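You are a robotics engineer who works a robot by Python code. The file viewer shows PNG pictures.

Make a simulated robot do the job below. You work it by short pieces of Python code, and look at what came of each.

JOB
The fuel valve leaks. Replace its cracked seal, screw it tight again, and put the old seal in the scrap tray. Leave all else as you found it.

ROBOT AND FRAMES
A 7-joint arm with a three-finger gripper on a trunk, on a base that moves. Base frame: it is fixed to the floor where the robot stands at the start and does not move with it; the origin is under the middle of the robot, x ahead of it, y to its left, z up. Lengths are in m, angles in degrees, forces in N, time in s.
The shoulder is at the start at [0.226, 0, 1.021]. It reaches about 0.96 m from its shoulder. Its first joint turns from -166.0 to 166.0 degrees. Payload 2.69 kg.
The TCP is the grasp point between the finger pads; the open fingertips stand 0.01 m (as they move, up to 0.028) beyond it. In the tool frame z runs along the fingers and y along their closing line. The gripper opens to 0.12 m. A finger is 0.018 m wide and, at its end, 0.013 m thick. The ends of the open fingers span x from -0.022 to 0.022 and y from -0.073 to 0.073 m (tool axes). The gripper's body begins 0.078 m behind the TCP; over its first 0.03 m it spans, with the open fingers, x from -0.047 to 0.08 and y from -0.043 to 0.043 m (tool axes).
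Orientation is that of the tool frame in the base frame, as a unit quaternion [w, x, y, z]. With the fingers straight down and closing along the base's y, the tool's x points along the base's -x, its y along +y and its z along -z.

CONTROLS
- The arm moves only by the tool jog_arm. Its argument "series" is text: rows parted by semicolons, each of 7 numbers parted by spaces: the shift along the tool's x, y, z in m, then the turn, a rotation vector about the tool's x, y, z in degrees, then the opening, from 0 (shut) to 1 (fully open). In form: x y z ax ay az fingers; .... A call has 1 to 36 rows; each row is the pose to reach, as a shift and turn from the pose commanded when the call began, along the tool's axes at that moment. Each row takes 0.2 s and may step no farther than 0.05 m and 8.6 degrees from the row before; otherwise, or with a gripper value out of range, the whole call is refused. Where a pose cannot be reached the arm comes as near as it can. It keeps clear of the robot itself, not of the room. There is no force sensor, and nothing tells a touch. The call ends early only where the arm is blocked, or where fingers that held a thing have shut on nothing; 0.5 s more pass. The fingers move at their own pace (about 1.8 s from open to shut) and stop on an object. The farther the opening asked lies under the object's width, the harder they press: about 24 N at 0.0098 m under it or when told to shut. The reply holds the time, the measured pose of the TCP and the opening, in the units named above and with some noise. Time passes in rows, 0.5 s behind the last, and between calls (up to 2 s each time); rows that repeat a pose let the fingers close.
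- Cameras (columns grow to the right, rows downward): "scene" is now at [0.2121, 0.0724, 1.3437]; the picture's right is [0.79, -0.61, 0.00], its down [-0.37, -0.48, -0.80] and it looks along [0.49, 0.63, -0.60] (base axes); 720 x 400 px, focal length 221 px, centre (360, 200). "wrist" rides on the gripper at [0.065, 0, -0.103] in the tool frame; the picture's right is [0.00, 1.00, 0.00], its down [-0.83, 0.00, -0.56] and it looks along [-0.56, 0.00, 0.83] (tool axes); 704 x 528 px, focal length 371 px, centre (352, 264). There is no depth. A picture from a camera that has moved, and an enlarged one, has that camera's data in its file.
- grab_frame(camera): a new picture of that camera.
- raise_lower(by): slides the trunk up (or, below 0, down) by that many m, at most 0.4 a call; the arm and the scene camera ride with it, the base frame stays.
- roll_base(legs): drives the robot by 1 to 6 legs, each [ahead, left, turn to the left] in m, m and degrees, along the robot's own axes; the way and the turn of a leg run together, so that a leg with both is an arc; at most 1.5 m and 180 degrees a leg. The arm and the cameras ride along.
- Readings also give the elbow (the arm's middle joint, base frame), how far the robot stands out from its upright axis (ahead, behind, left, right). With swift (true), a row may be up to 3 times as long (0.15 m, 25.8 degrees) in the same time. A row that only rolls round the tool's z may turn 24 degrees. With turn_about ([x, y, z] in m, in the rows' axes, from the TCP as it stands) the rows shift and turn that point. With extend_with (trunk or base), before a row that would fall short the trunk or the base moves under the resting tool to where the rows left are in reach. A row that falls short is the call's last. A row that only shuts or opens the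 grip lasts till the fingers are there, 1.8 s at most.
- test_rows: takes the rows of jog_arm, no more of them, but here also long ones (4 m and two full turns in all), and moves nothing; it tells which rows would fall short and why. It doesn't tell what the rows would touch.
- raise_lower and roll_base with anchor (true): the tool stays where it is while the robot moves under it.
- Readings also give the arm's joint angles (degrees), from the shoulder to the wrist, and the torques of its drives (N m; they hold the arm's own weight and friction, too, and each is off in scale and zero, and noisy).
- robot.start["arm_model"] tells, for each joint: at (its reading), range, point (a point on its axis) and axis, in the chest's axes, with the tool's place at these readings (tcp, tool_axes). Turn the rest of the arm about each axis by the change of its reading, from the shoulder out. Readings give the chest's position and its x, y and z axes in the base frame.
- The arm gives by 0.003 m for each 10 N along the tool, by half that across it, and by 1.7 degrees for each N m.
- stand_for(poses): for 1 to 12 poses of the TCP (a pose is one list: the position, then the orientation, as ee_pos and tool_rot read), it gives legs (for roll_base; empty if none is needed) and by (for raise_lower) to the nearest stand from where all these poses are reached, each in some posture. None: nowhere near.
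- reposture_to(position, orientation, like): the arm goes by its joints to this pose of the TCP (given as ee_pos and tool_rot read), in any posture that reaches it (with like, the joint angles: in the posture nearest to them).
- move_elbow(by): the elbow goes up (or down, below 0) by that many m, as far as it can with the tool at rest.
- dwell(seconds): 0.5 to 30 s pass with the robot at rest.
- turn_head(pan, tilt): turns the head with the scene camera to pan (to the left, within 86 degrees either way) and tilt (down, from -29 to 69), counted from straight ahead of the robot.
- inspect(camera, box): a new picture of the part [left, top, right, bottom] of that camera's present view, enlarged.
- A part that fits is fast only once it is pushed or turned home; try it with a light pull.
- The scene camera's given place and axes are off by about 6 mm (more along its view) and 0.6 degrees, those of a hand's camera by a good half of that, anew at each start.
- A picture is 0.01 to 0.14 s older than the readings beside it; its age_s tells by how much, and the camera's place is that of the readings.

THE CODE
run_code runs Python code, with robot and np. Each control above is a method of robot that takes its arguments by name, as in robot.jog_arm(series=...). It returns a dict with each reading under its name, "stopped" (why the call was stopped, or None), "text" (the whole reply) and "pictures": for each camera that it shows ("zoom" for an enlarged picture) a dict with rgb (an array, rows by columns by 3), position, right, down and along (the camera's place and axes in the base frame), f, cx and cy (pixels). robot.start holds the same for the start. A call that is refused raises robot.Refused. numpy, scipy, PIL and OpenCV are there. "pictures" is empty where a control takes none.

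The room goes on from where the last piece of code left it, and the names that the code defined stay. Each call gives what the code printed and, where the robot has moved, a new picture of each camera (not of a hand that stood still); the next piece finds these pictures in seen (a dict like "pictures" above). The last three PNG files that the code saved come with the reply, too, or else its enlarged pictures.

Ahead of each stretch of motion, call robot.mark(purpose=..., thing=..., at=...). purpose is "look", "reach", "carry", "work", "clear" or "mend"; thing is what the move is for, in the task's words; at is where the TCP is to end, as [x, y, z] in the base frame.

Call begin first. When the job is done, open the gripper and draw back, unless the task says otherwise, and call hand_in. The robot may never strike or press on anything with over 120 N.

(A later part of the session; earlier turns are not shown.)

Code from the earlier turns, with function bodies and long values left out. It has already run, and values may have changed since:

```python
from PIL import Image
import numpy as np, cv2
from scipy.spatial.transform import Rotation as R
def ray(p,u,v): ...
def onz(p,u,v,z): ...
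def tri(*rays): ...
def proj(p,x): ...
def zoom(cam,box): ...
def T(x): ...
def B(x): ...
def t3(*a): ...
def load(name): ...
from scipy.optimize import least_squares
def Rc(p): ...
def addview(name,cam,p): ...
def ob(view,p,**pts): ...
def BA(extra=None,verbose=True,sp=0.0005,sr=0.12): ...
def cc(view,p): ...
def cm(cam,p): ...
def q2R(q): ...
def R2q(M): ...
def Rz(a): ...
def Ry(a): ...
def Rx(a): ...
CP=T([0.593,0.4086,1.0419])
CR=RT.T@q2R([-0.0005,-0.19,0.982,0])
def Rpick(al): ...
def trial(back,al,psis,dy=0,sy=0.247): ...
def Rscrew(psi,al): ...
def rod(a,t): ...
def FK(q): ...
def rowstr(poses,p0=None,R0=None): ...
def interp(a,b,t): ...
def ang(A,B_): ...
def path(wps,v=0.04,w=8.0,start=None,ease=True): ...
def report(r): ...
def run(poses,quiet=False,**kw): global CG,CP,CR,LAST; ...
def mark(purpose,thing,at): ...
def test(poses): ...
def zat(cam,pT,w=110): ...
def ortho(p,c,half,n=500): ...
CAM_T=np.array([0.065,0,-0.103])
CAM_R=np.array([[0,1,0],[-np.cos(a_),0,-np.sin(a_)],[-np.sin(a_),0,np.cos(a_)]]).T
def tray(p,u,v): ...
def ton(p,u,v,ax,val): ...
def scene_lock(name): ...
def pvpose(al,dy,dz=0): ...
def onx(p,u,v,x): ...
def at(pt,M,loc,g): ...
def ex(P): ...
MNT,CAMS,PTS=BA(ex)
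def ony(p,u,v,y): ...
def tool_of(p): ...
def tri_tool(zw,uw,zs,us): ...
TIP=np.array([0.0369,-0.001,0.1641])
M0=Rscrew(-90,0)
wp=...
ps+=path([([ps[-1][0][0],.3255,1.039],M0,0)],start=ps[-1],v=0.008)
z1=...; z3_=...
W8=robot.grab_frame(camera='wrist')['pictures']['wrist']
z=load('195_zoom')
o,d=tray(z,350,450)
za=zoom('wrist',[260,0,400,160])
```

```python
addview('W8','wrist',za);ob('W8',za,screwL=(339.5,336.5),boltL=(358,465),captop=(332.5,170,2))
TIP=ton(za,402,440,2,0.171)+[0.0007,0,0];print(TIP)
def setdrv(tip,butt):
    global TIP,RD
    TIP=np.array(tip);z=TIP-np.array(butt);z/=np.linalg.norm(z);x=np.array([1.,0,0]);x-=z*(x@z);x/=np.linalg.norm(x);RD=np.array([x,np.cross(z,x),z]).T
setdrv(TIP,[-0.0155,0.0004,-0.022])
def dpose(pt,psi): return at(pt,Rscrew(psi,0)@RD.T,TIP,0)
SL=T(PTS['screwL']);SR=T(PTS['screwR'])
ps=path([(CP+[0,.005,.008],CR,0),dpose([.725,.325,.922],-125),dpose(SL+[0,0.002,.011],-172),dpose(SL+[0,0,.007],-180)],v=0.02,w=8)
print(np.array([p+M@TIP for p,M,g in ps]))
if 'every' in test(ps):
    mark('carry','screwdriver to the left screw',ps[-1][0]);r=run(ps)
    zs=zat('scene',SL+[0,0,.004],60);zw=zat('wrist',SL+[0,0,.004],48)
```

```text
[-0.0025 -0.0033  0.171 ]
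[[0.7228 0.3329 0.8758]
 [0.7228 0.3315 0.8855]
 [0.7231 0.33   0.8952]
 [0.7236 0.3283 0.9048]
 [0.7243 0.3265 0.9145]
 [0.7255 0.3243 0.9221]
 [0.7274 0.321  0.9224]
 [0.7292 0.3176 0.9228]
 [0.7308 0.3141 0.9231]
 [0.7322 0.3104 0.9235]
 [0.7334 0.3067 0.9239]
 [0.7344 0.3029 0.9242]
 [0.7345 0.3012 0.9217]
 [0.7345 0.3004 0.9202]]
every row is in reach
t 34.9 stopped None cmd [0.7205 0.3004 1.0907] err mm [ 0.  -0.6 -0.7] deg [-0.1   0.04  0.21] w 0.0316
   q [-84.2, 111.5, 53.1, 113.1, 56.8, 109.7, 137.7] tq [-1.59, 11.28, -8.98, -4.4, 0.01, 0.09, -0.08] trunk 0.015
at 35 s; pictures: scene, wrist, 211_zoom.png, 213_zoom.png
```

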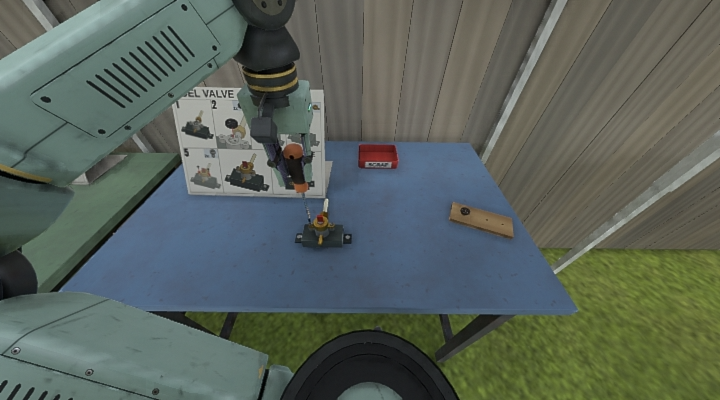

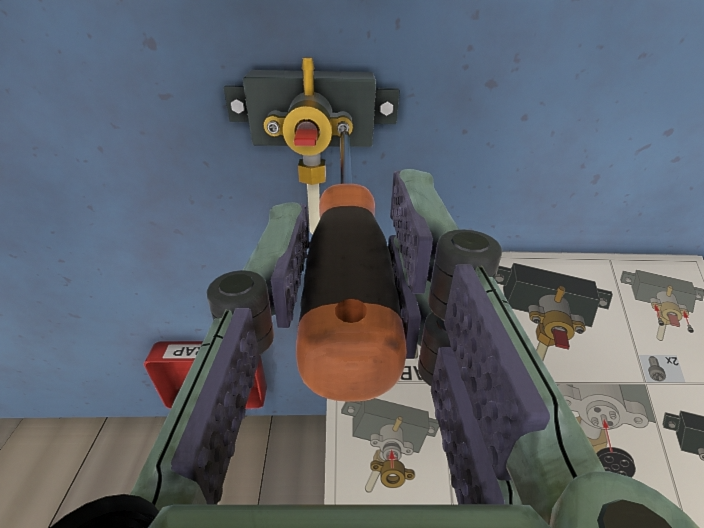

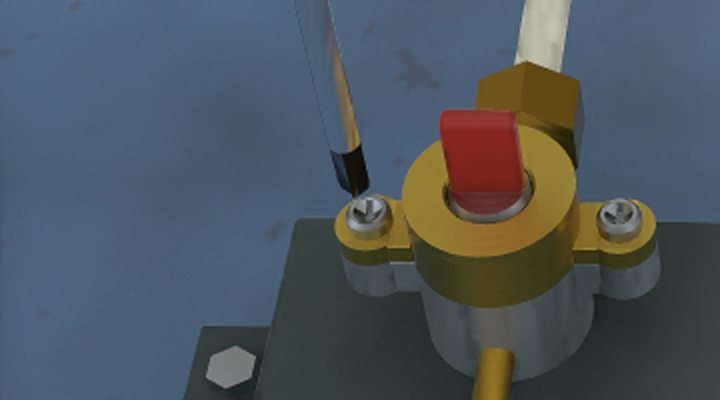

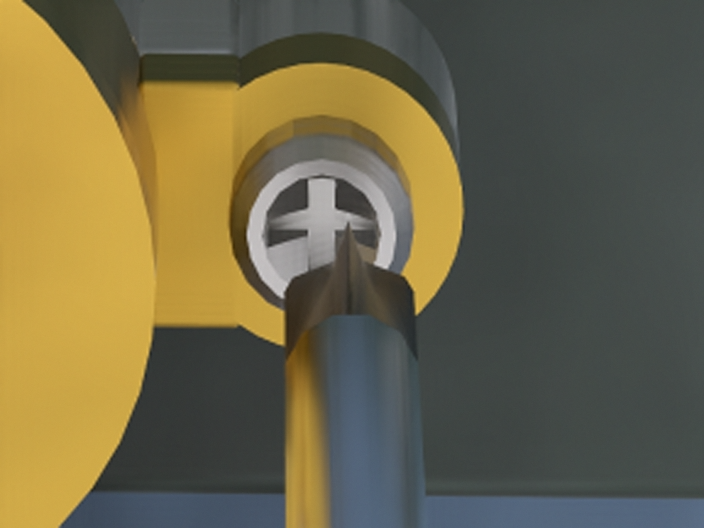

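```python
def anchored(cam,p,uv,PT_):
    q=cm(cam,p);pr=proj(q,B(PT_));q['cx']+=uv[0]-pr[0];q['cy']+=uv[1]-pr[1];return q
cw=anchored('wrist',zw,(321,234),SL);cs=anchored('scene',zs,(367.5,209),SL)
print(proj(cm('wrist',zw),B(SL)),proj(cm('scene',zs),B(SL)))
for a,b in [((349,255),(358,199)),((351.5,377),(346,144)),((349,280),(355,184))]:
    x,e=t3(ray(cw,*a),ray(cs,*b));print((x-SL)*1000,e*1000)
for h in (3,5,7): print(h,(T(onz(cw,349,255,SL[2]+h/1000))-SL)*1000,(T(onz(cs,358,199,SL[2]+h/1000))-SL)*1000)
zw9=zoom('wrist',[216,50,408,194])
```

```text
[354.1281 240.8541] [367.8788 208.928 ]
[-0.0412  1.3763  3.2243] [0. 0.]
[ 0.241   1.3004 19.8248] [0. 0.]
[-0.4418  1.2326  8.3426] [0.1 0.1]
3 [0.0516 1.3445 3.    ] [0.116  1.4726 3.    ]
5 [-0.5879  1.32    5.    ] [-1.4977  0.9093  5.    ]
7 [-1.2274  1.2955  7.    ] [-3.1113  0.3459  7.    ]
at 35 s; pictures: 215_zoom.png
```

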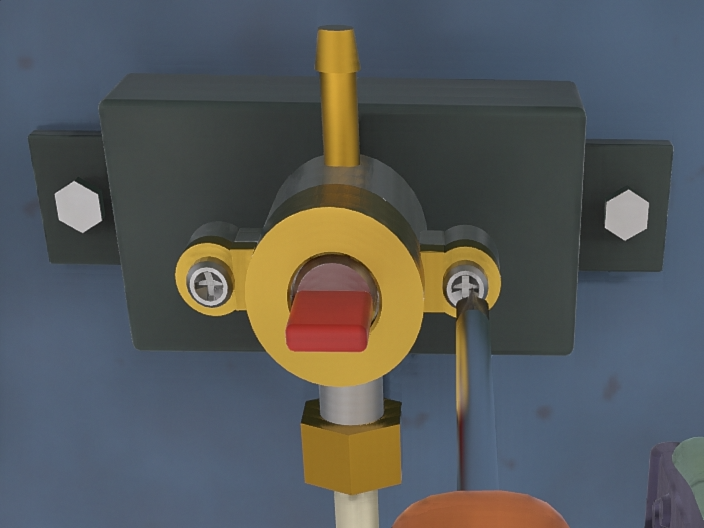

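```python
addview('W9','wrist',zw);ob('W9',zw,screwL=(321,234,3));ob('W9',zw9,screwR=(207.5,286),boltR=(78.5,206.5),boltL=(627,215))
MNT,CAMS,PTS=BA(ex,verbose=False);print(MNT['wrist'][:3]*1e3,np.degrees(MNT['wrist'][3:]),T(PTS['screwL']),T(PTS['screwR']))
z205=load('205_zoom');print('sym',ton(z205,350.8,80,2,.024),'tip',ton(zw,349,255,2,.173))
ZW_REF=zw
setdrv([-0.0025,-0.0022,0.173],[-0.0155,0.0012,-0.022])
SL=np.array([0.7345,0.3002,0.9137]);SR=SL+[-0.0001,-0.0503,0]
ps=[dpose(SL+[0,0,h],-180) for h in (.003,.001,-.001,-.0025,-.0035)]
mark('work','left screw',ps[-1][0]);r=run(ps)
def look(P,ws=60,ww=48):
    global zs,zw
    zs=zat('scene',P,ws);zw=zoom('wrist',[321,112,369,148])
print(zw['cx'],zw['cy'],zw['f'])
look(SL+[0,0,.004])
```

```text
[ 0.4424 -3.7943  1.9471] [-0.115   0.3992 -0.0776] [0.7341 0.3001 0.9136] [0.7338 0.25   0.9136]
sym [0.0099 0.0004 0.024 ] tip [-0.0014 -0.003   0.173 ]
t 36.2 stopped None cmd [0.7205 0.2994 1.0827] err mm [ 0.9  1.1 -0.6] deg [-0.19  0.15  0.1 ] w 0.0316
   q [-84.4, 110.6, 53.5, 114.2, 57.3, 109.1, 137.3] tq [-2.06, 10.98, -8.44, -4.23, 0.08, 0.29, -0.02] trunk 0.015
454.7 2214.7 5445.1
at 36 s; pictures: scene, wrist, 218_zoom.png, 219_zoom.png
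```

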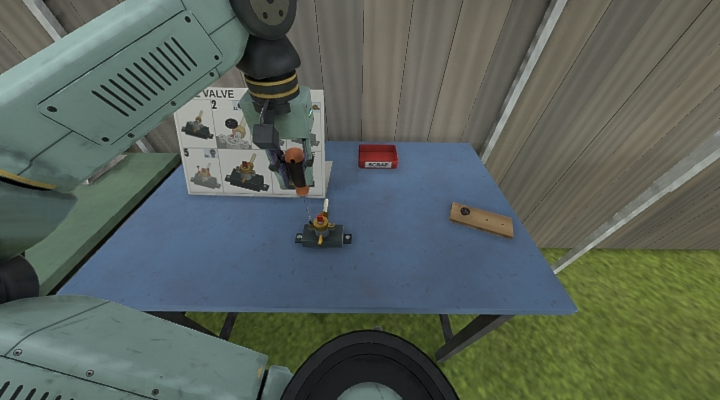

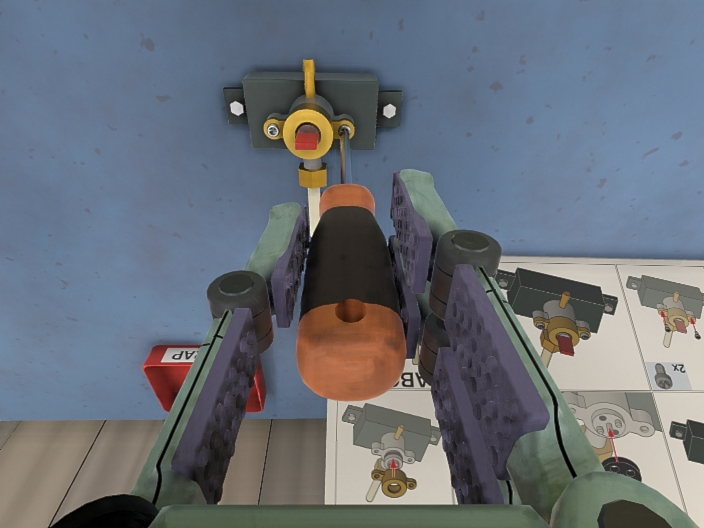

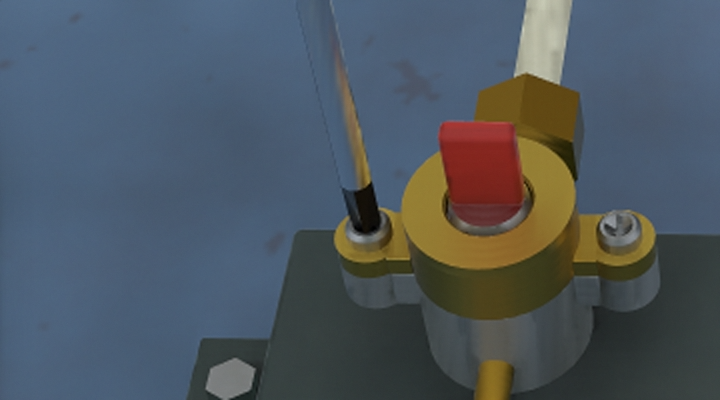

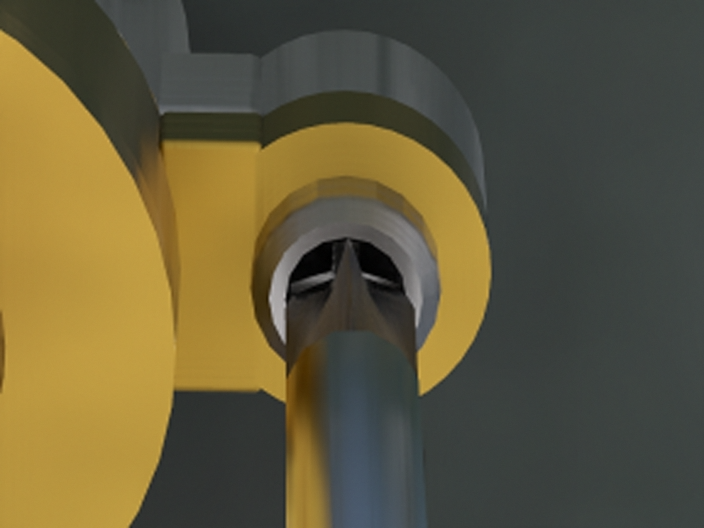

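```python
ps=[dpose(SL+[0,0,-.0045],-180)]+[dpose(SL+[0,0,-.0045],-180+a) for a in (4,10,17,25,33,40,45)]
mark('work','left screw',ps[-1][0]);r=run(ps)
look(SL+[0,0,.004])
```

```text
t 38.4 stopped None cmd [0.7252 0.2897 1.0817] err mm [-0.4 -0.   0. ] deg [ 0.11  0.25 -0.12] w 0.0316
   q [-82.0, 113.6, 55.6, 113.6, 57.0, 109.5, 91.3] tq [-1.64, 10.46, -9.13, -5.05, 0.22, -0.5, -0.09] trunk 0.015
at 38 s; pictures: scene, wrist, 223_zoom.png, 224_zoom.png
```

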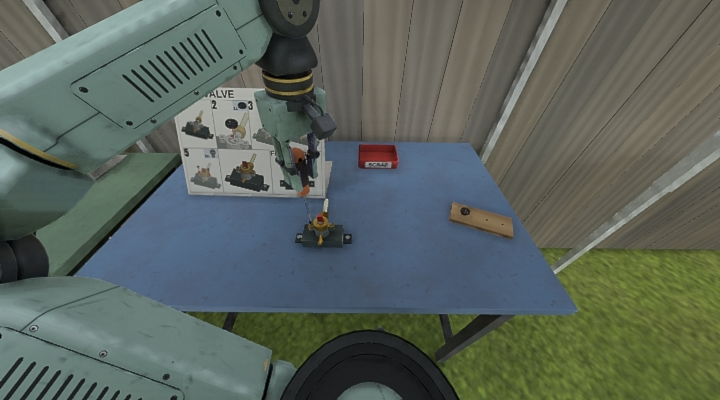

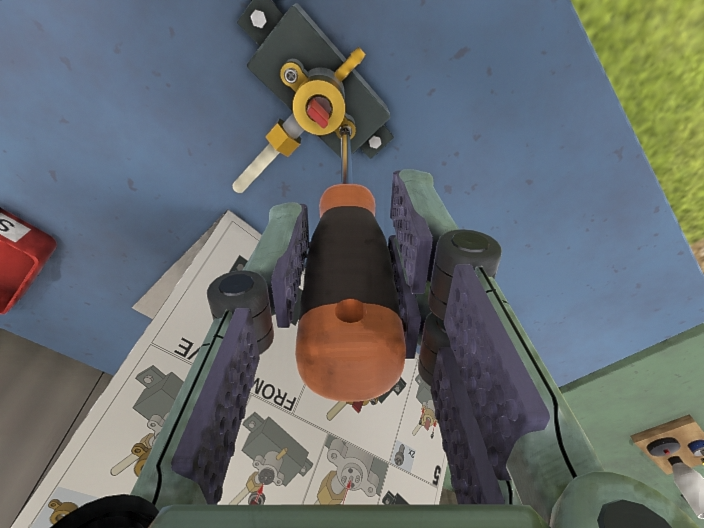

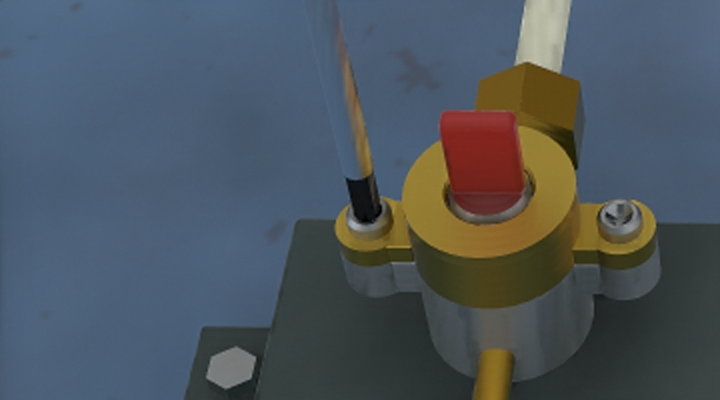

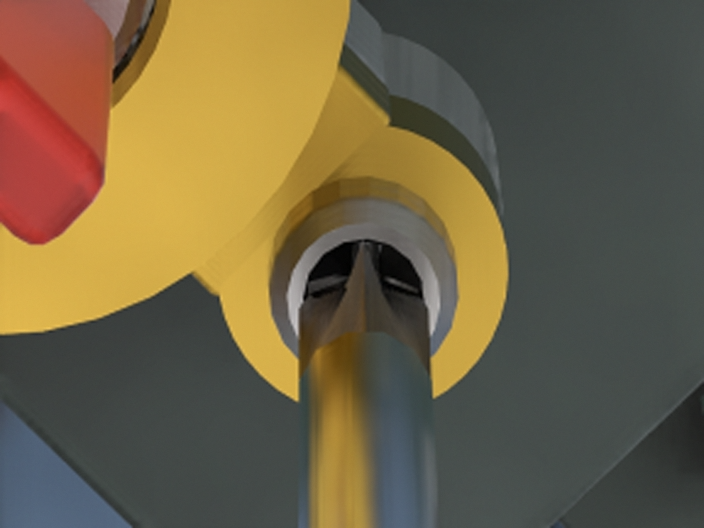

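```python
def bolts(name,quiet=False):
    # add a wrist view from the two bolt heads, found by their brightness
    W=robot.grab_frame(camera='wrist')['pictures']['wrist'];c=cm('wrist',W);o={}
    for k in('boltL','boltR'):
        u,v=proj(c,PTS[k])
        if not(16<u<688 and 14<v<200):continue
        a,b=int(u)-14,int(v)-14;g=W['rgb'][b:b+29,a:a+29].astype(float).min(2)
        g=cv2.resize(g,None,fx=8,fy=8,interpolation=cv2.INTER_CUBIC);hi=np.median(g[100:132,100:132]);lo=np.percentile(g,25)
        if hi-lo<40:continue
        n,lab,st,ce=cv2.connectedComponentsWithStats((g>(hi+lo)/2).astype('u1'));l=lab[116,116]
        if l and 90*64<st[l,4]<420*64 and st[l,2]<200 and st[l,3]<200:o[k]=(a+(ce[l][0]+.5)/8,b+(ce[l][1]+.5)/8,.3)
    if o: addview(name,'wrist',W);ob(name,W,**o)
    if not quiet:print(name,{k:np.round(np.array(v[:2])-proj(c,PTS[k]),1) for k,v in o.items()})
    return W
bolts('W10')
setdrv([-0.0012,-0.0026,0.173],[-0.0148,0.0008,-0.022])
SL=np.array([0.7336,0.2998,0.9137]);SR=SL+[-0.0002,-0.0502,0]
def turn(S_,p0,p1,h0,h1,step=8.3):
    n=1
    while True:
        k=np.arange(n);sp=np.minimum(1,np.minimum((k+1)*0.5,(n-k)*0.5))
        if sp.sum()*step>=abs(p1-p0):break
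        n+=1
    return [dpose(S_+[0,0,h0+(h1-h0)*t],p0+(p1-p0)*t) for t in np.cumsum(sp)/sp.sum()]
ps=turn(SL,-135,-20,-.0045,-.0042)
mark('work','left screw',ps[-1][0]);r=run(ps);bolts('W11')
look(SL+[0,0,.004])
```

```text
W10 {'boltL': array([0.2, 0.7]), 'boltR': array([0.1, 0.8])}
t 41.9 stopped None cmd [0.7462 0.2957 1.082 ] err mm [0.1 0.4 0.4] deg [0.17 0.35 0.01] w 0.0316
   q [-78.1, 115.4, 61.7, 105.3, 54.0, 111.2, -19.8] tq [-2.49, 10.83, -8.82, -3.46, 0.05, -0.26, -0.08] trunk 0.015
W11 {'boltL': array([0.5, 0.1]), 'boltR': array([0.7, 0.2])}
at 42 s; pictures: scene, wrist, 230_zoom.png, 231_zoom.png
```

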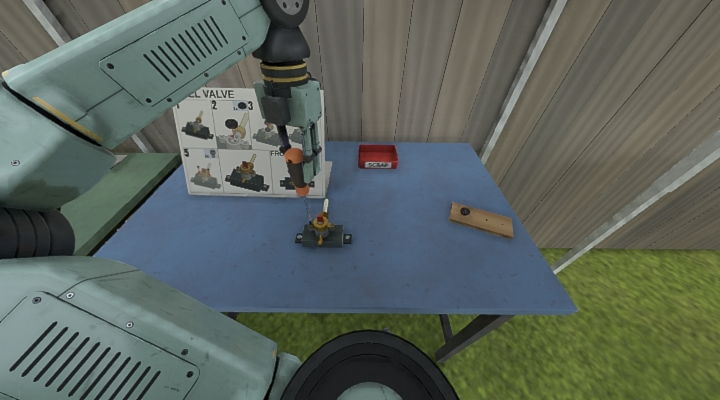

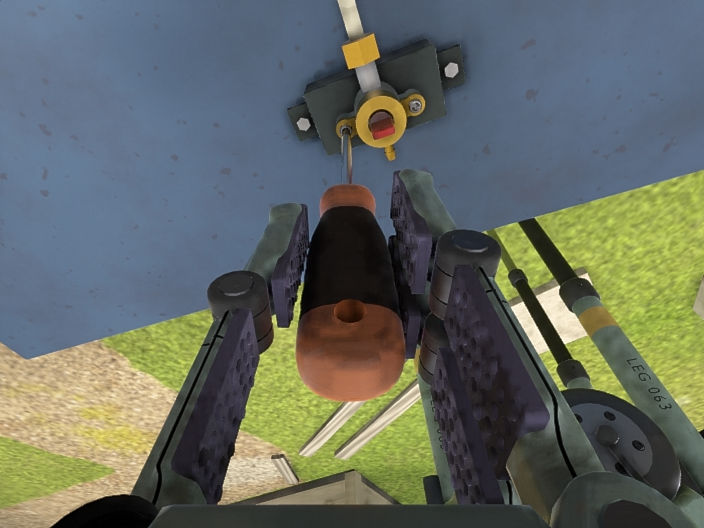

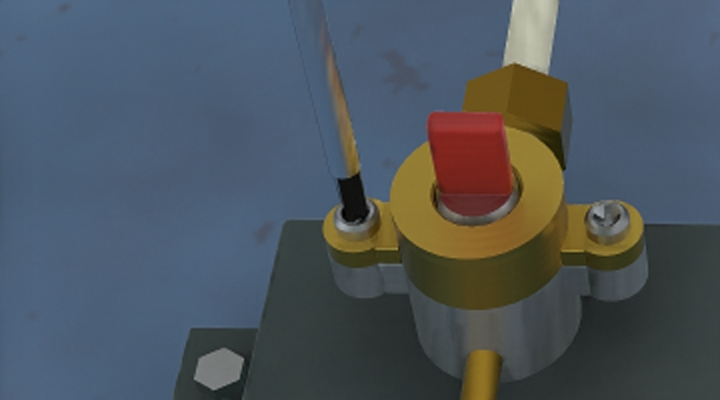

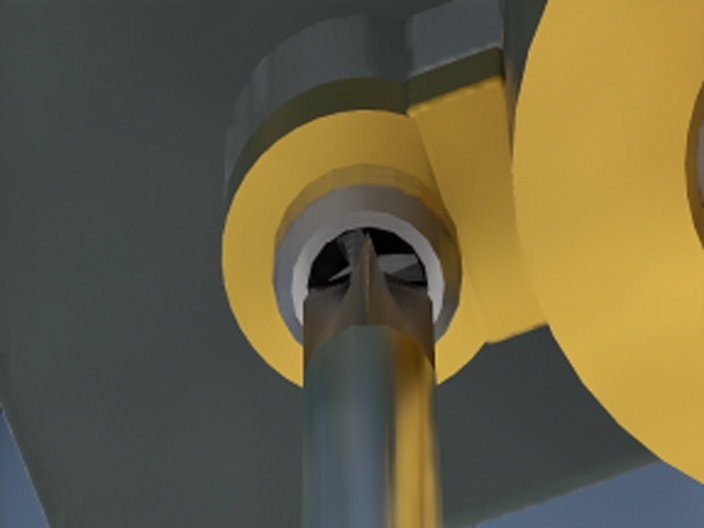

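```python
def enh(a,g=0.5): return (255*(a/255.)**g).astype('u1')
ims=[cv2.resize(enh(load(n)['rgb'][100:380,x-130:x+130]),None,fx=2,fy=2,interpolation=cv2.INTER_CUBIC) for n,x in(('219_zoom',347),('224_zoom',364),('231_zoom',367))]
Image.fromarray(np.hstack(ims)).save('a.png')
ims=[cv2.resize(enh(load(n)['rgb'][y-55:y+45,x-45:x+45],.7),None,fx=6,fy=6,interpolation=cv2.INTER_CUBIC) for n,x,y in(('218_zoom',368,227),('223_zoom',368,216),('230_zoom',356,217))]
Image.fromarray(np.hstack(ims)).save('b.png')
```

```text
at 42 s; pictures: a.png, b.png
```

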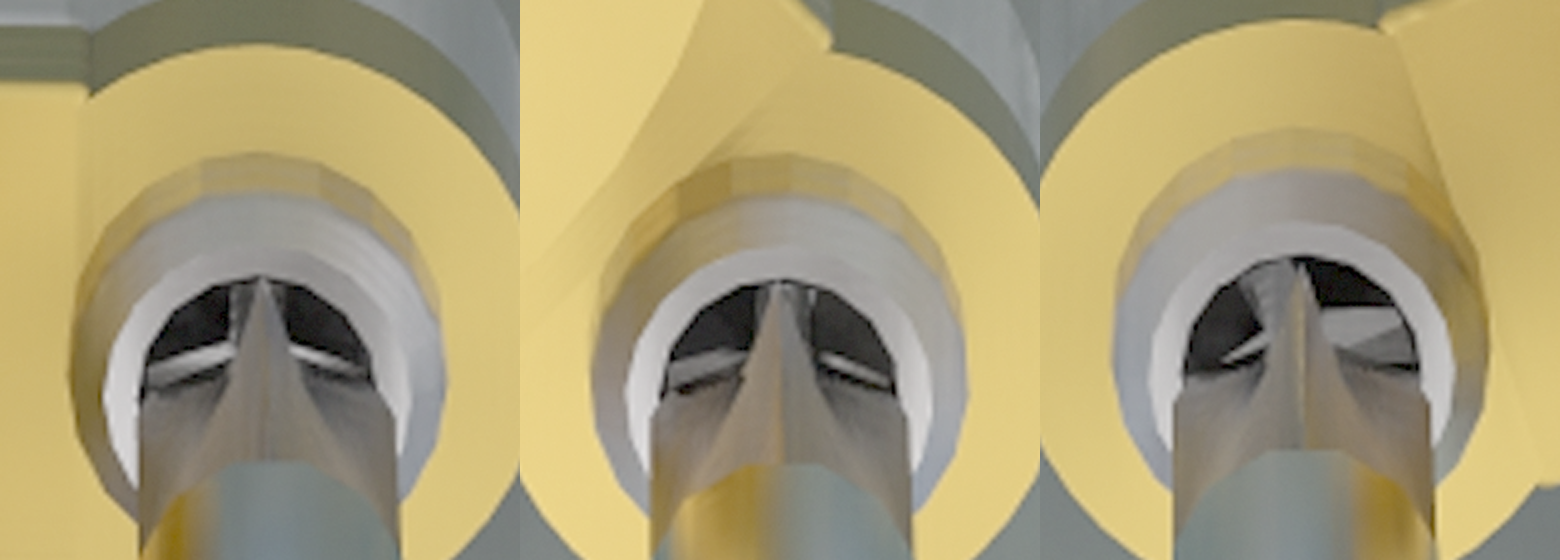

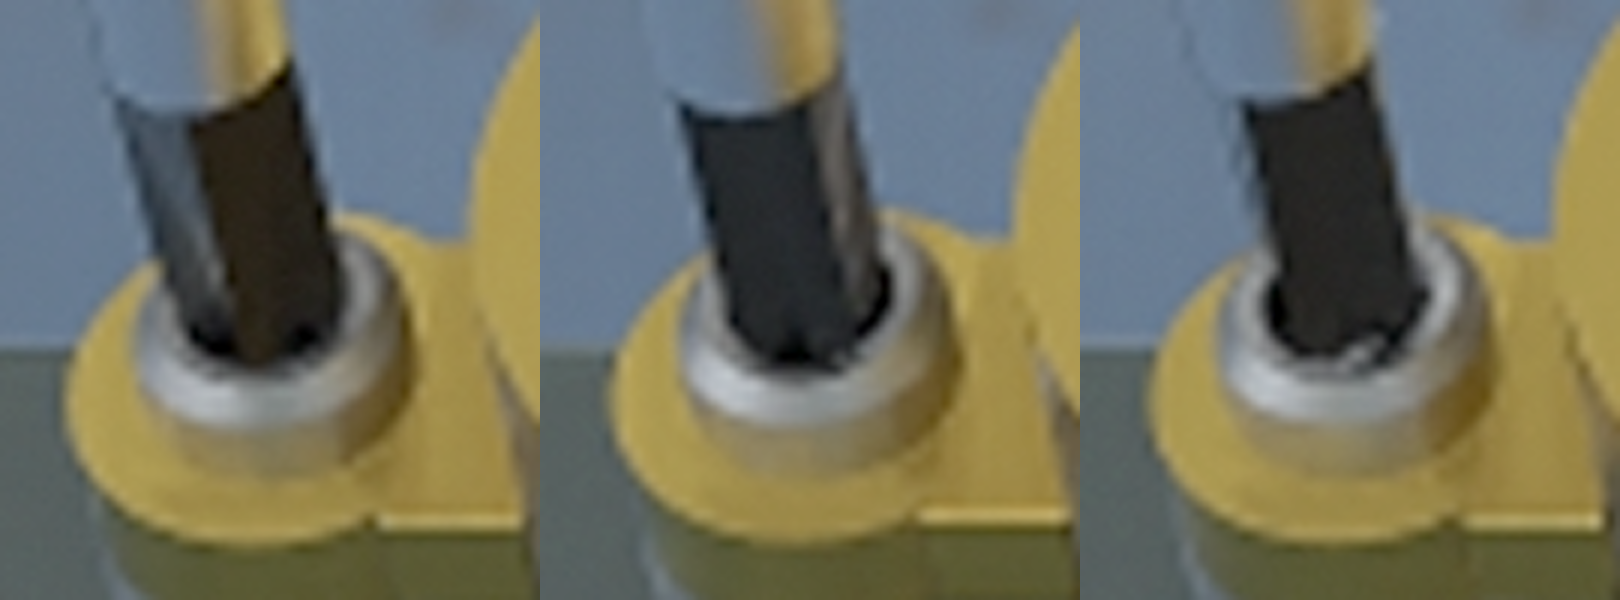

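```python
ps=turn(SL,-20,30,-.0044,-.0045)
mark('work','left screw',ps[-1][0]);r=run(ps);bolts('W12')
def look(P,name='a.png'):
    global zs,zw
    zs=zat('scene',P+np.array([0,0,.004]),36);zw=zoom('wrist',[329,118,361,142])
    Image.fromarray(np.hstack([enh(zw['rgb'],.6),cv2.resize(enh(zs['rgb'][:,130:590],.75),(607,528))])).save(name)
look(SL)
```

```text
t 44.0 stopped None cmd [0.7449 0.3068 1.0817] err mm [-0.1  0.6  0.6] deg [ 0.1   0.29 -0.2 ] w 0.0316
   q [-80.8, 113.8, 61.0, 105.1, 53.4, 109.7, -67.3] tq [-2.2, 11.42, -9.66, -4.49, 0.0, -0.25, 0.0] trunk 0.015
W12 {'boltL': array([1.4, 1.4]), 'boltR': array([1.2, 1.2])}
at 44 s; pictures: scene, wrist, a.png
```

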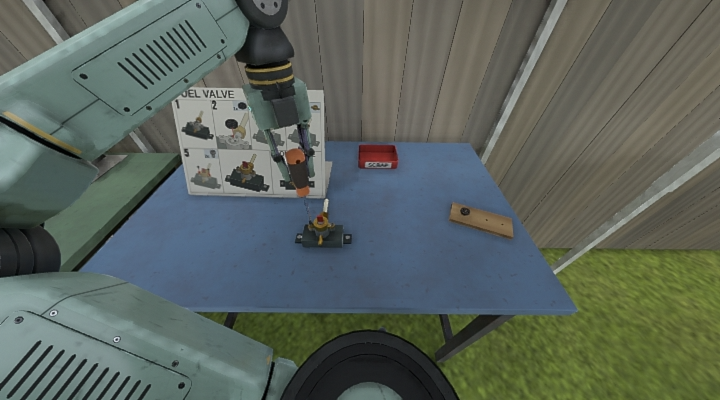

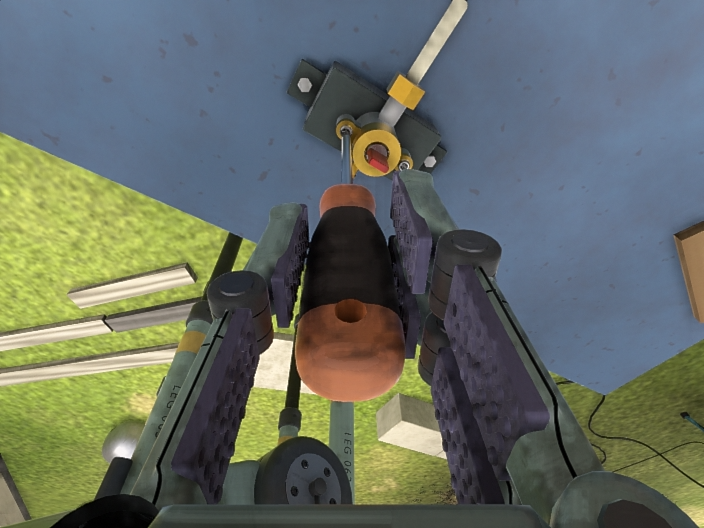

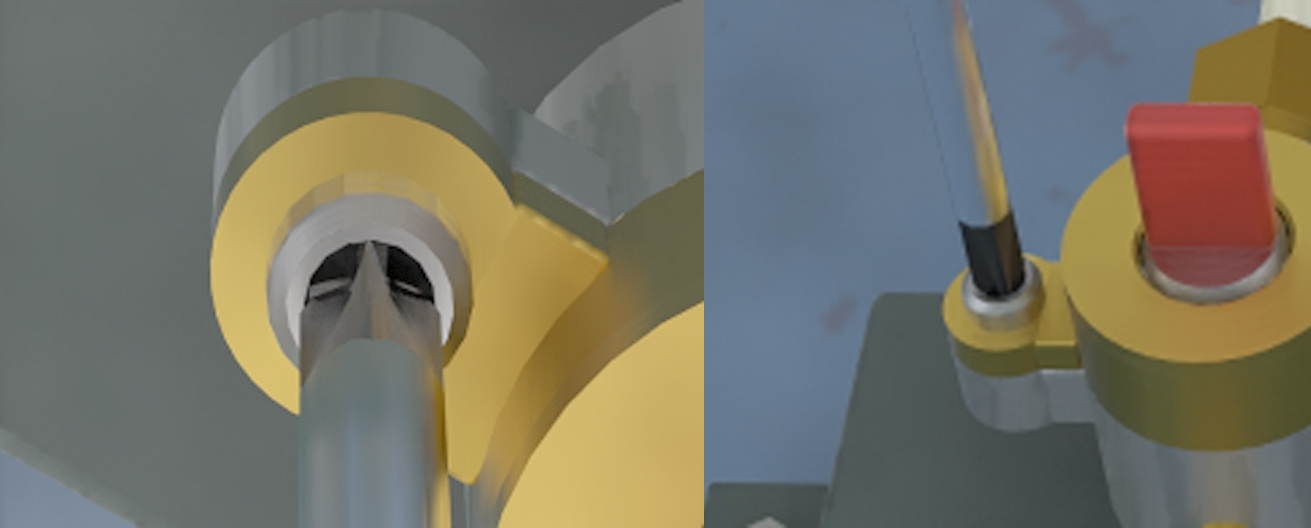

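```python
setdrv([-0.0010,-0.0021,0.173],[-0.0148,0.0008,-0.022])
SL=np.array([0.7333,0.2998,0.9137]);SR=SL+[-0.0002,-0.0502,0]
def rollback(Pa,p0,Pb,p1,step=22,hump=0.0):
    za=dpose(Pa,p0)[1][:,2];zb=dpose(Pb,p1)[1][:,2];n=1
    while True:
        k=np.arange(n);sp=np.minimum(1,np.minimum((k+1)*0.45,(n-k)*0.4))
        if sp.sum()*step>=abs(p1-p0):break
        n+=1
    out=[]
    for t in np.cumsum(sp)/sp.sum():
        M=dpose(Pa,p0+(p1-p0)*t)[1];z=za+(zb-za)*t;z/=np.linalg.norm(z)
        M=R.from_rotvec(np.cross(M[:,2],z)).as_matrix()@M
        out.append(at(Pa+(Pb-Pa)*t+[0,0,hump*np.sin(np.pi*t)],M,TIP,0))
    return out
ps=turn(SL,30,90,-.0045,-.0045)+[dpose(SL+[0,0,h],90) for h in(-.001,.004)]
mark('work','left screw',ps[-1][0]);r=run(ps);bolts('W13');look(SL,'a.png');zwA=zw
ps=rollback(SL+[0,0,.004],90,SL+[0,0,.004],-180,hump=.002)
r=run(ps,swift=True);bolts('W14');look(SL,'b.png')
```

```text
t 46.5 stopped None cmd [0.7328 0.313  1.0902] err mm [-1.4 -2.   0.6] deg [ 0.02  0.06 -0.23] w 0.0316
   q [-84.6, 112.1, 56.7, 107.8, 53.6, 108.5, -127.2] tq [-1.86, 12.25, -9.22, -4.21, -0.17, -0.02, -0.06] trunk 0.015
W13 {'boltL': array([0.5, 0.3])}
t 49.7 stopped None cmd [0.7201 0.2993 1.0902] err mm [ 0.9  0.3 -1.7] deg [-0.07  0.28  0.1 ] w 0.0316
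   q [-83.9, 110.8, 52.8, 113.5, 57.0, 109.8, 137.1] tq [-1.38, 12.07, -9.15, -4.38, -0.09, 0.08, -0.08] trunk 0.015
W14 {'boltL': array([-0.6, -0.8]), 'boltR': array([-0.5, -0.9])}
at 50 s; pictures: scene, wrist, a.png, b.png
```

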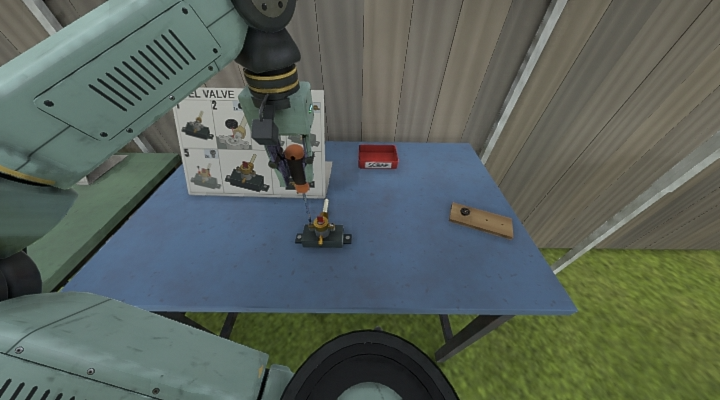

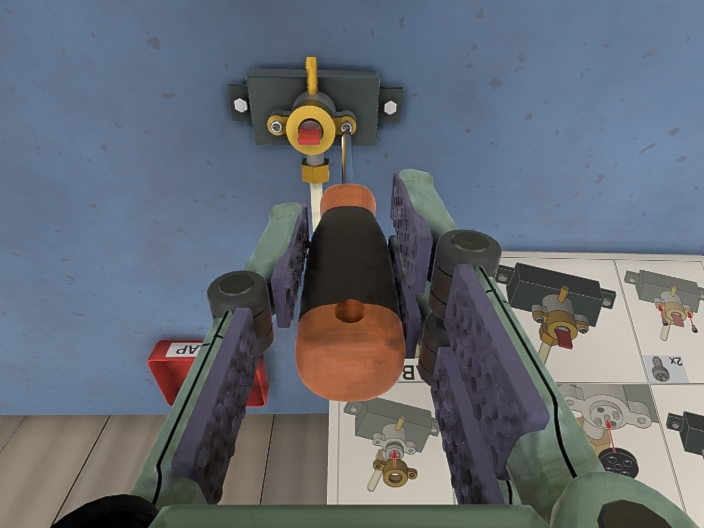

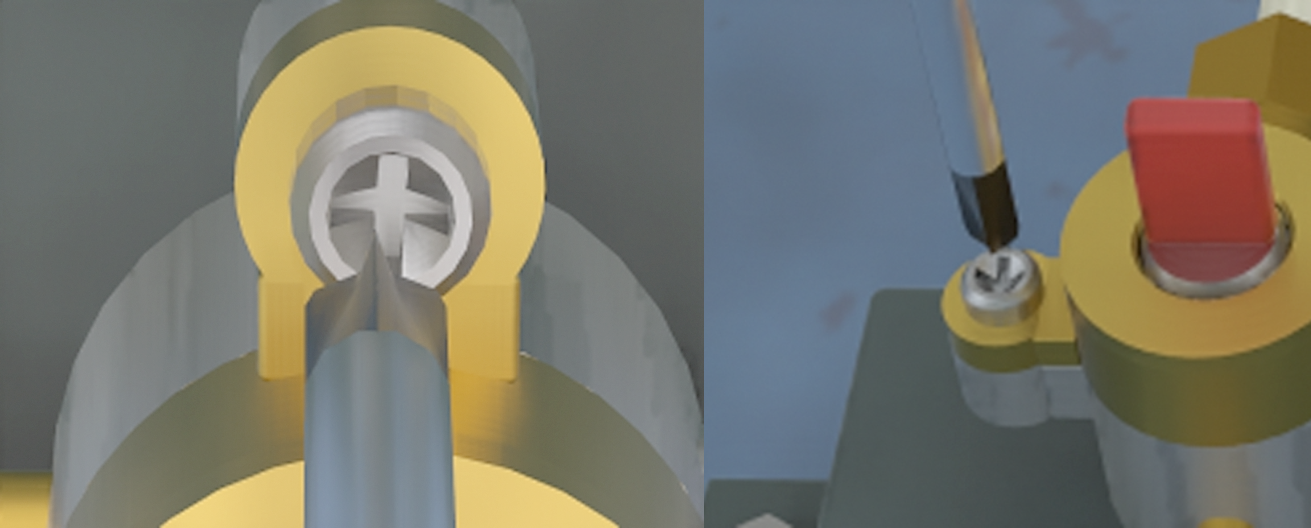

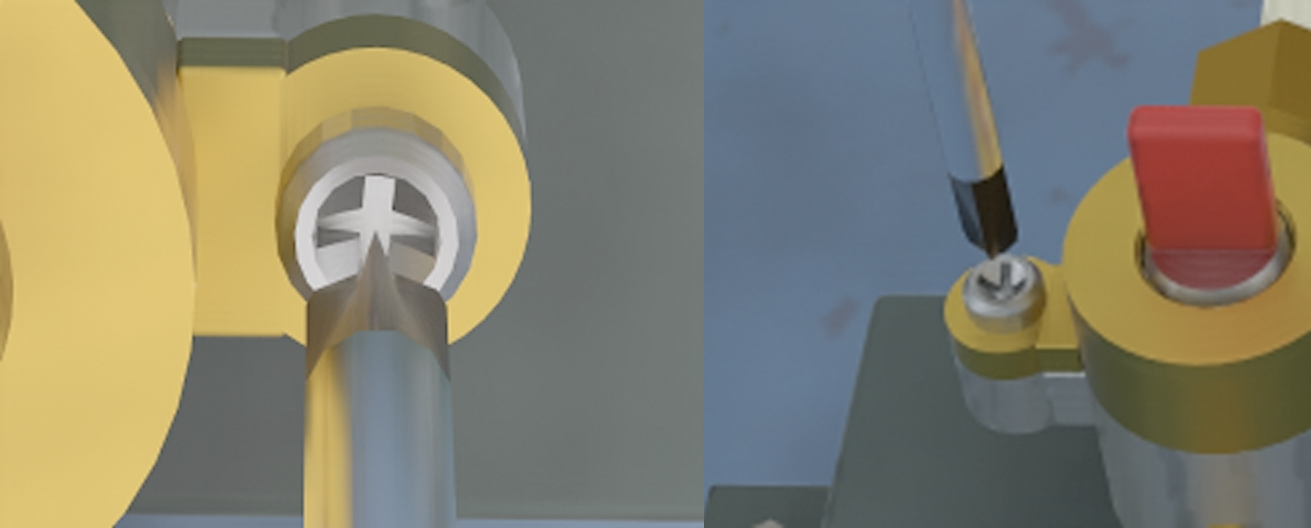

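```python
def stroke(S_,p0,p1,h0,h1,pre=.005,step=15,up=.004):
    # h0,h1: screw height above its seat at the start and end
    ps=[dpose(S_+[0,0,h0+h],p0) for h in (0.0,-.003,-pre)]+turn(S_,p0,p1,h0-pre,h1-pre,step)
    if up is not None: ps+=[dpose(S_+[0,0,h1+h],p1) for h in(-.001,up)]
    return ps
ps=stroke(SL,-183,90,.001,.002)
ps+=rollback(SL+[0,0,.006],90,SL+[0,0,.006],-183,hump=.002)
mark('work','left screw',ps[-1][0]);n=len(stroke(SL,-183,90,.001,.002))
r=run(ps[:n],swift=True);look(SL,'a.png');bolts('W15')
```

```text
t 55.2 stopped None cmd [0.7328 0.313  1.0922] err mm [ 0.1  0.  -0.9] deg [0.01 0.06 0.02] w 0.0316
   q [-84.3, 111.7, 56.5, 107.7, 53.9, 108.9, -127.7] tq [-1.61, 12.51, -9.17, -4.55, -0.2, 0.04, -0.03] trunk 0.015
W15 {'boltL': array([-1.7,  1.4])}
at 55 s; pictures: scene, wrist, a.png
```

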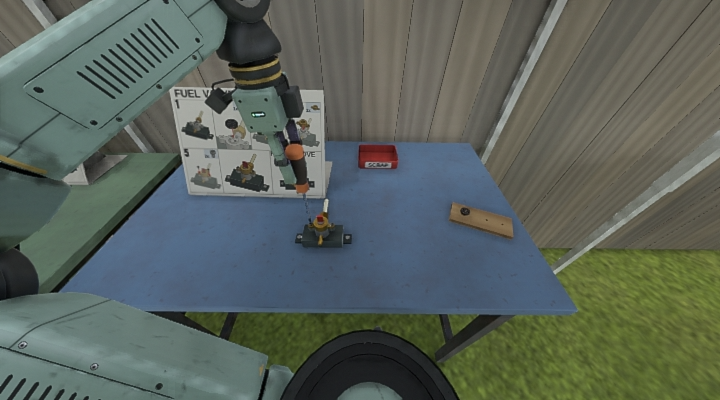

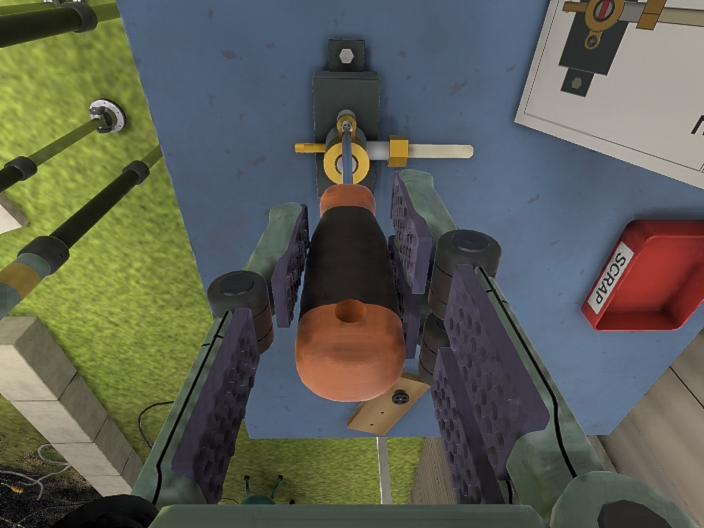

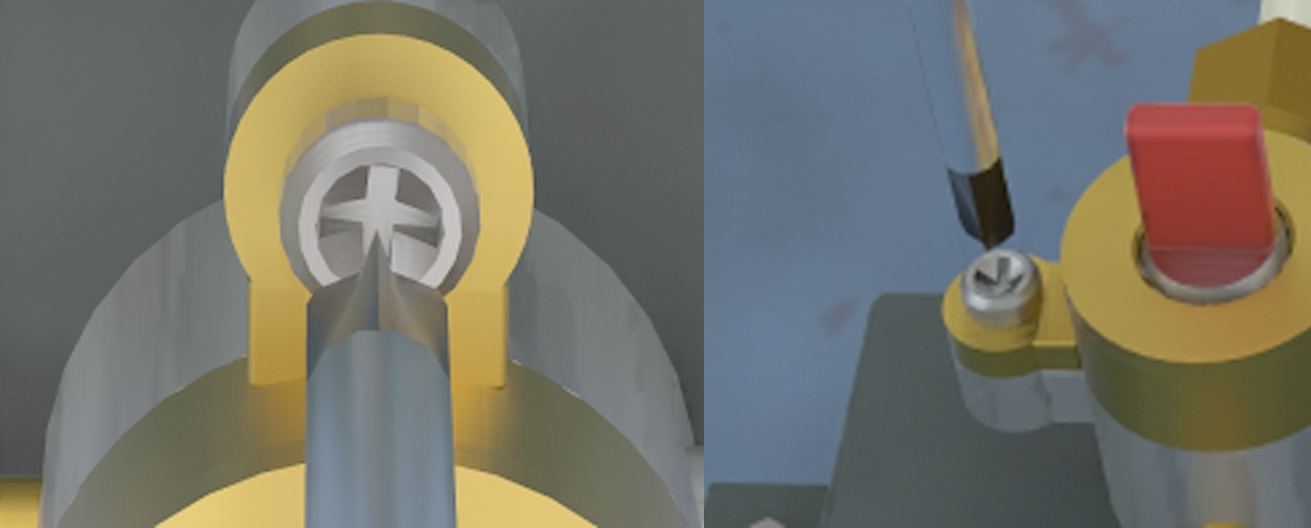

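```python
def circ_edge(g,c,r,angs,w=14,sign=1):
    pts=[];rr=np.arange(r-w,r+w,.25)
    for a in np.radians(angs):
        u=c[0]+rr*np.sin(a);v=c[1]-rr*np.cos(a)
        pr=cv2.remap(g,(u-.5).astype('f4')[None],(v-.5).astype('f4')[None],cv2.INTER_LINEAR)[0]
        d=np.gradient(pr)*sign if sign else np.abs(np.gradient(pr));d=cv2.GaussianBlur(d[None],(0,0),4)[0];i=np.argmax(d);pts.append((u[i],v[i]))
    return np.array(pts)
def fitc(pts,c,r,fix=True):
    s=least_squares(lambda x:np.hypot(pts[:,0]-x[0],pts[:,1]-x[1])-(r if fix else x[2]),[c[0],c[1],r],loss='soft_l1',f_scale=.5);return s.x
def head(z):
    a=z['rgb'].astype('f4');gold=cv2.GaussianBlur(a[...,0]-a[...,2],(0,0),1.2);br=cv2.GaussianBlur(a[...,2],(0,0),1.2)
    col=gold[:,372:386].mean(1);v0=np.argmax(col>.7*col[:300].max())
    e=[379,v0+155,155]
    for _ in range(2): e=fitc(circ_edge(gold,e,155,np.arange(-65,66,5),sign=-1),e,155)
    h=[e[0],e[1]+38,62]
    for _ in range(2): h=fitc(circ_edge(br,h,62,[a for a in range(-70,71,4) if abs(a)>20],sign=1),h,62)
    return np.round([e[0],e[1],h[0],h[1],h[1]-e[1]],1)
print(head(zwA),head(zw))
def again(S_,h,dh=.00075):
    run(rollback(S_+[0,0,h+.004],90,S_+[0,0,h+.003],-183,hump=.002),swift=True,quiet=True)
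    run(stroke(S_,-183,90,h,h+dh),swift=True);look(S_);print(head(zw))
again(SL,.0016)
```

```text
[389.8 182.  390.9 213.8  31.8] [378.6 189.7 379.8 225.2  35.6]
t 63.9 stopped None cmd [0.7328 0.313  1.0926] err mm [-0.3  0.5 -2.1] deg [-0.14  0.09 -0.08] w 0.0316
   q [-85.1, 112.8, 57.4, 107.6, 53.0, 107.9, -126.6] tq [-1.36, 12.07, -9.55, -4.67, -0.26, 0.02, 0.0] trunk 0.015
[403.1 190.5 404.1 228.8  38.2]
at 64 s; pictures: scene, wrist, a.png
```

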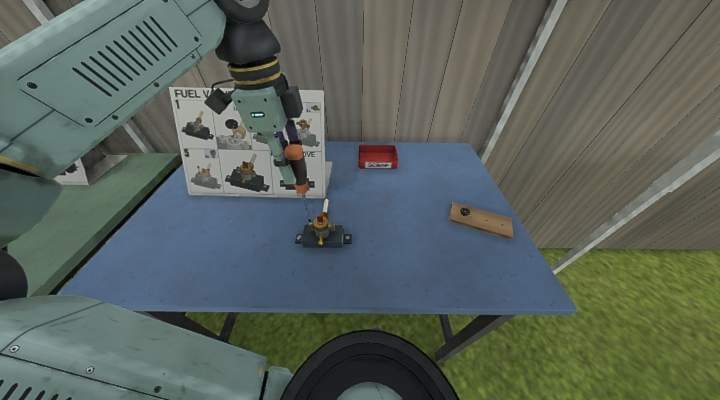

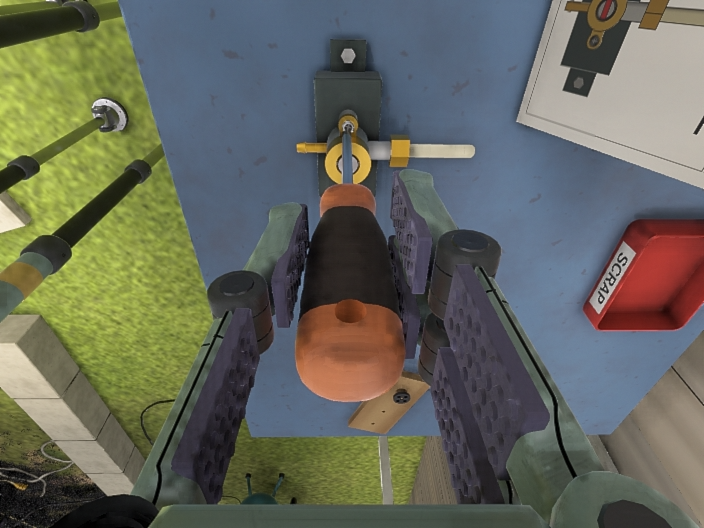

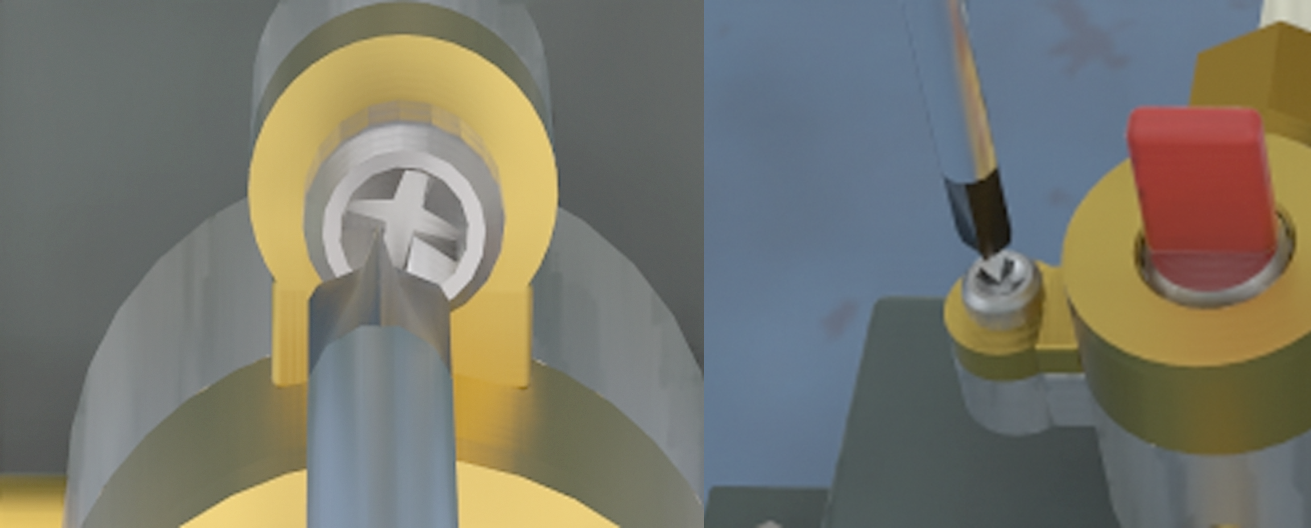

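```python
z=dict(ZW_REF);s=16/14.667;z['rgb']=cv2.warpAffine(ZW_REF['rgb'],np.array([[s,0,379-321*s],[0,s,-30]]),(704,528),borderMode=cv2.BORDER_REPLICATE);print(head(z));H0=head(z)[4]
def cross(z):
    h=head(z);br=cv2.GaussianBlur(z['rgb'][...,2].astype('f4'),(0,0),1);A=np.arange(-50,51.);rr=np.arange(22,38.)
    u=h[2]+np.outer(np.sin(np.radians(A)),rr);v=h[3]-17-np.outer(np.cos(np.radians(A)),rr)
    p=cv2.remap(br,(u-.5).astype('f4'),(v-.5).astype('f4'),cv2.INTER_LINEAR).mean(1);w=np.clip(p-(p.max()+p.min())/2,0,None)
    return round(float((w*A).sum()/w.sum()),1)
print(cross(z),cross(zwA),cross(zw))
def again(S_,lag=None,pre=.0058,dh=.0006):
    h=(head(zw)[4]-H0)/6500;lag=cross(zw) if lag is None else lag
    p=CP+CR@TIP;mark('work','screw',dpose(S_,90)[0])
    run(rollback(p,90,S_+[0,0,h+.003],-180-lag,hump=.002),swift=True,quiet=True)
    run(stroke(S_,-180-lag,90,h,h+dh,pre=pre,up=.0045),swift=True);look(S_);print(head(zw),'h',(head(zw)[4]-H0)/6.5,'lag',cross(zw))
assert 8<cross(zw)<20
again(SL)
```

```text
[377.3 193.8 379.5 223.1  29.3]
1.1 4.5 19.5
t 73.0 stopped None cmd [0.7328 0.313  1.0927] err mm [1.2 0.2 0.3] deg [ 0.05 -0.19  0.03] w 0.0316
   q [-84.4, 112.0, 56.5, 107.5, 53.7, 108.9, -127.5] tq [-1.65, 12.36, -9.03, -4.37, -0.16, -0.05, -0.03] trunk 0.015
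[368.4 183.4 369.9 225.3  42. ] h 1.9538461538461538 lag 4.7
at 73 s; pictures: scene, wrist, a.png
```

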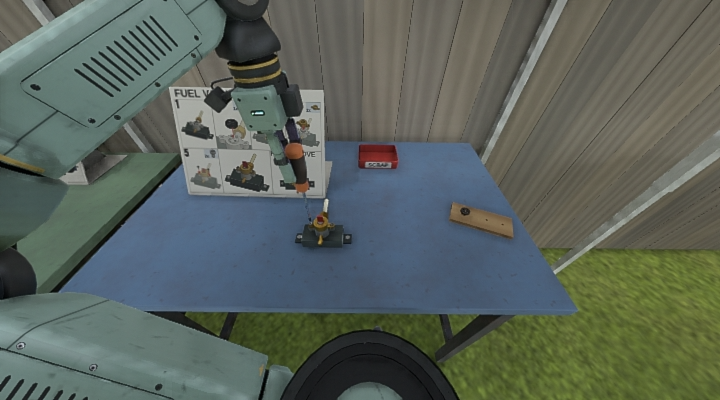

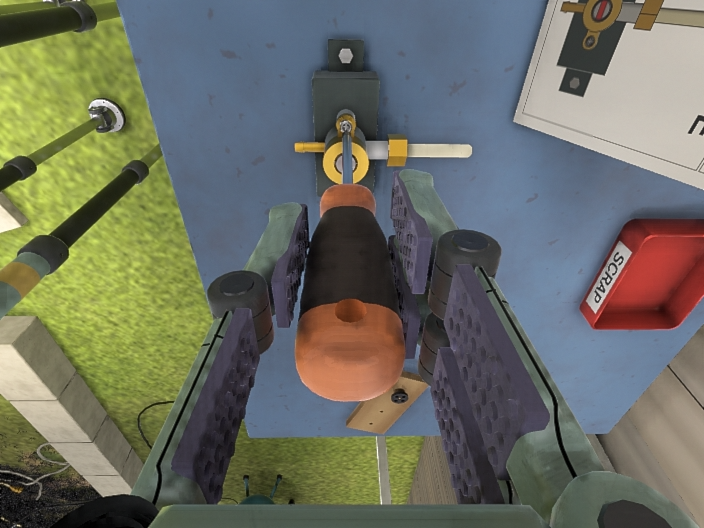

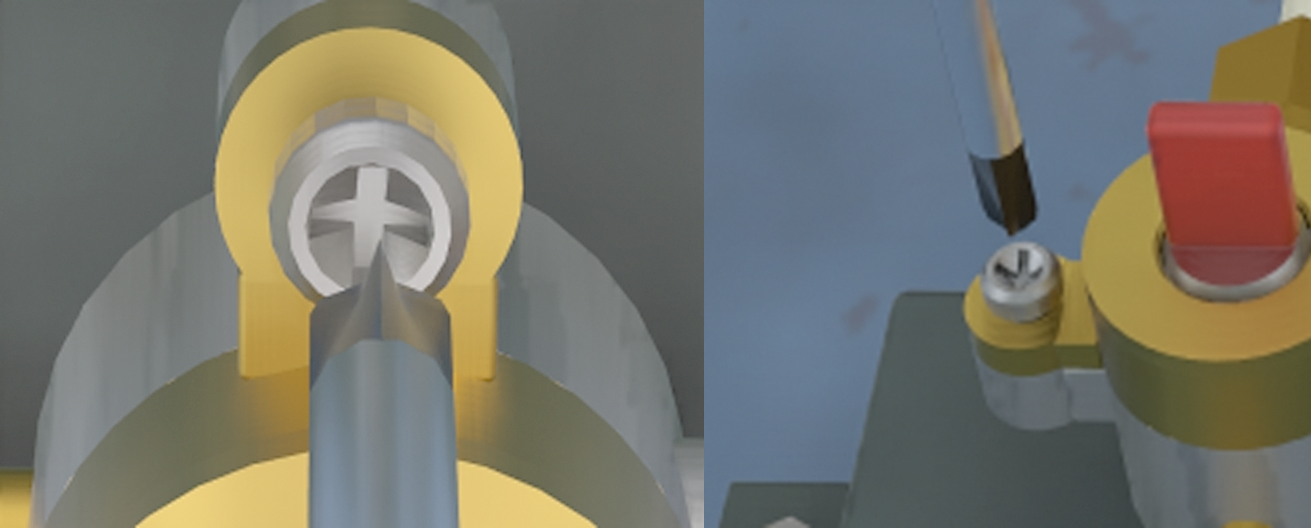

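```python
setdrv([-0.0012,-0.0019,0.173],[-0.0148,0.0008,-0.022])
again(SL)
```

```text
t 81.4 stopped None cmd [0.7328 0.313  1.0933] err mm [0.6 0.3 0.4] deg [-0.2   0.03 -0.23] w 0.0316
   q [-84.9, 112.7, 57.2, 107.3, 53.2, 108.1, -126.5] tq [-2.02, 12.07, -9.32, -4.48, -0.24, 0.02, 0.02] trunk 0.015
[371.8 191.  373.2 237.4  46.4] h 2.6307692307692303 lag 6.6
at 81 s; pictures: scene, wrist, a.png
```

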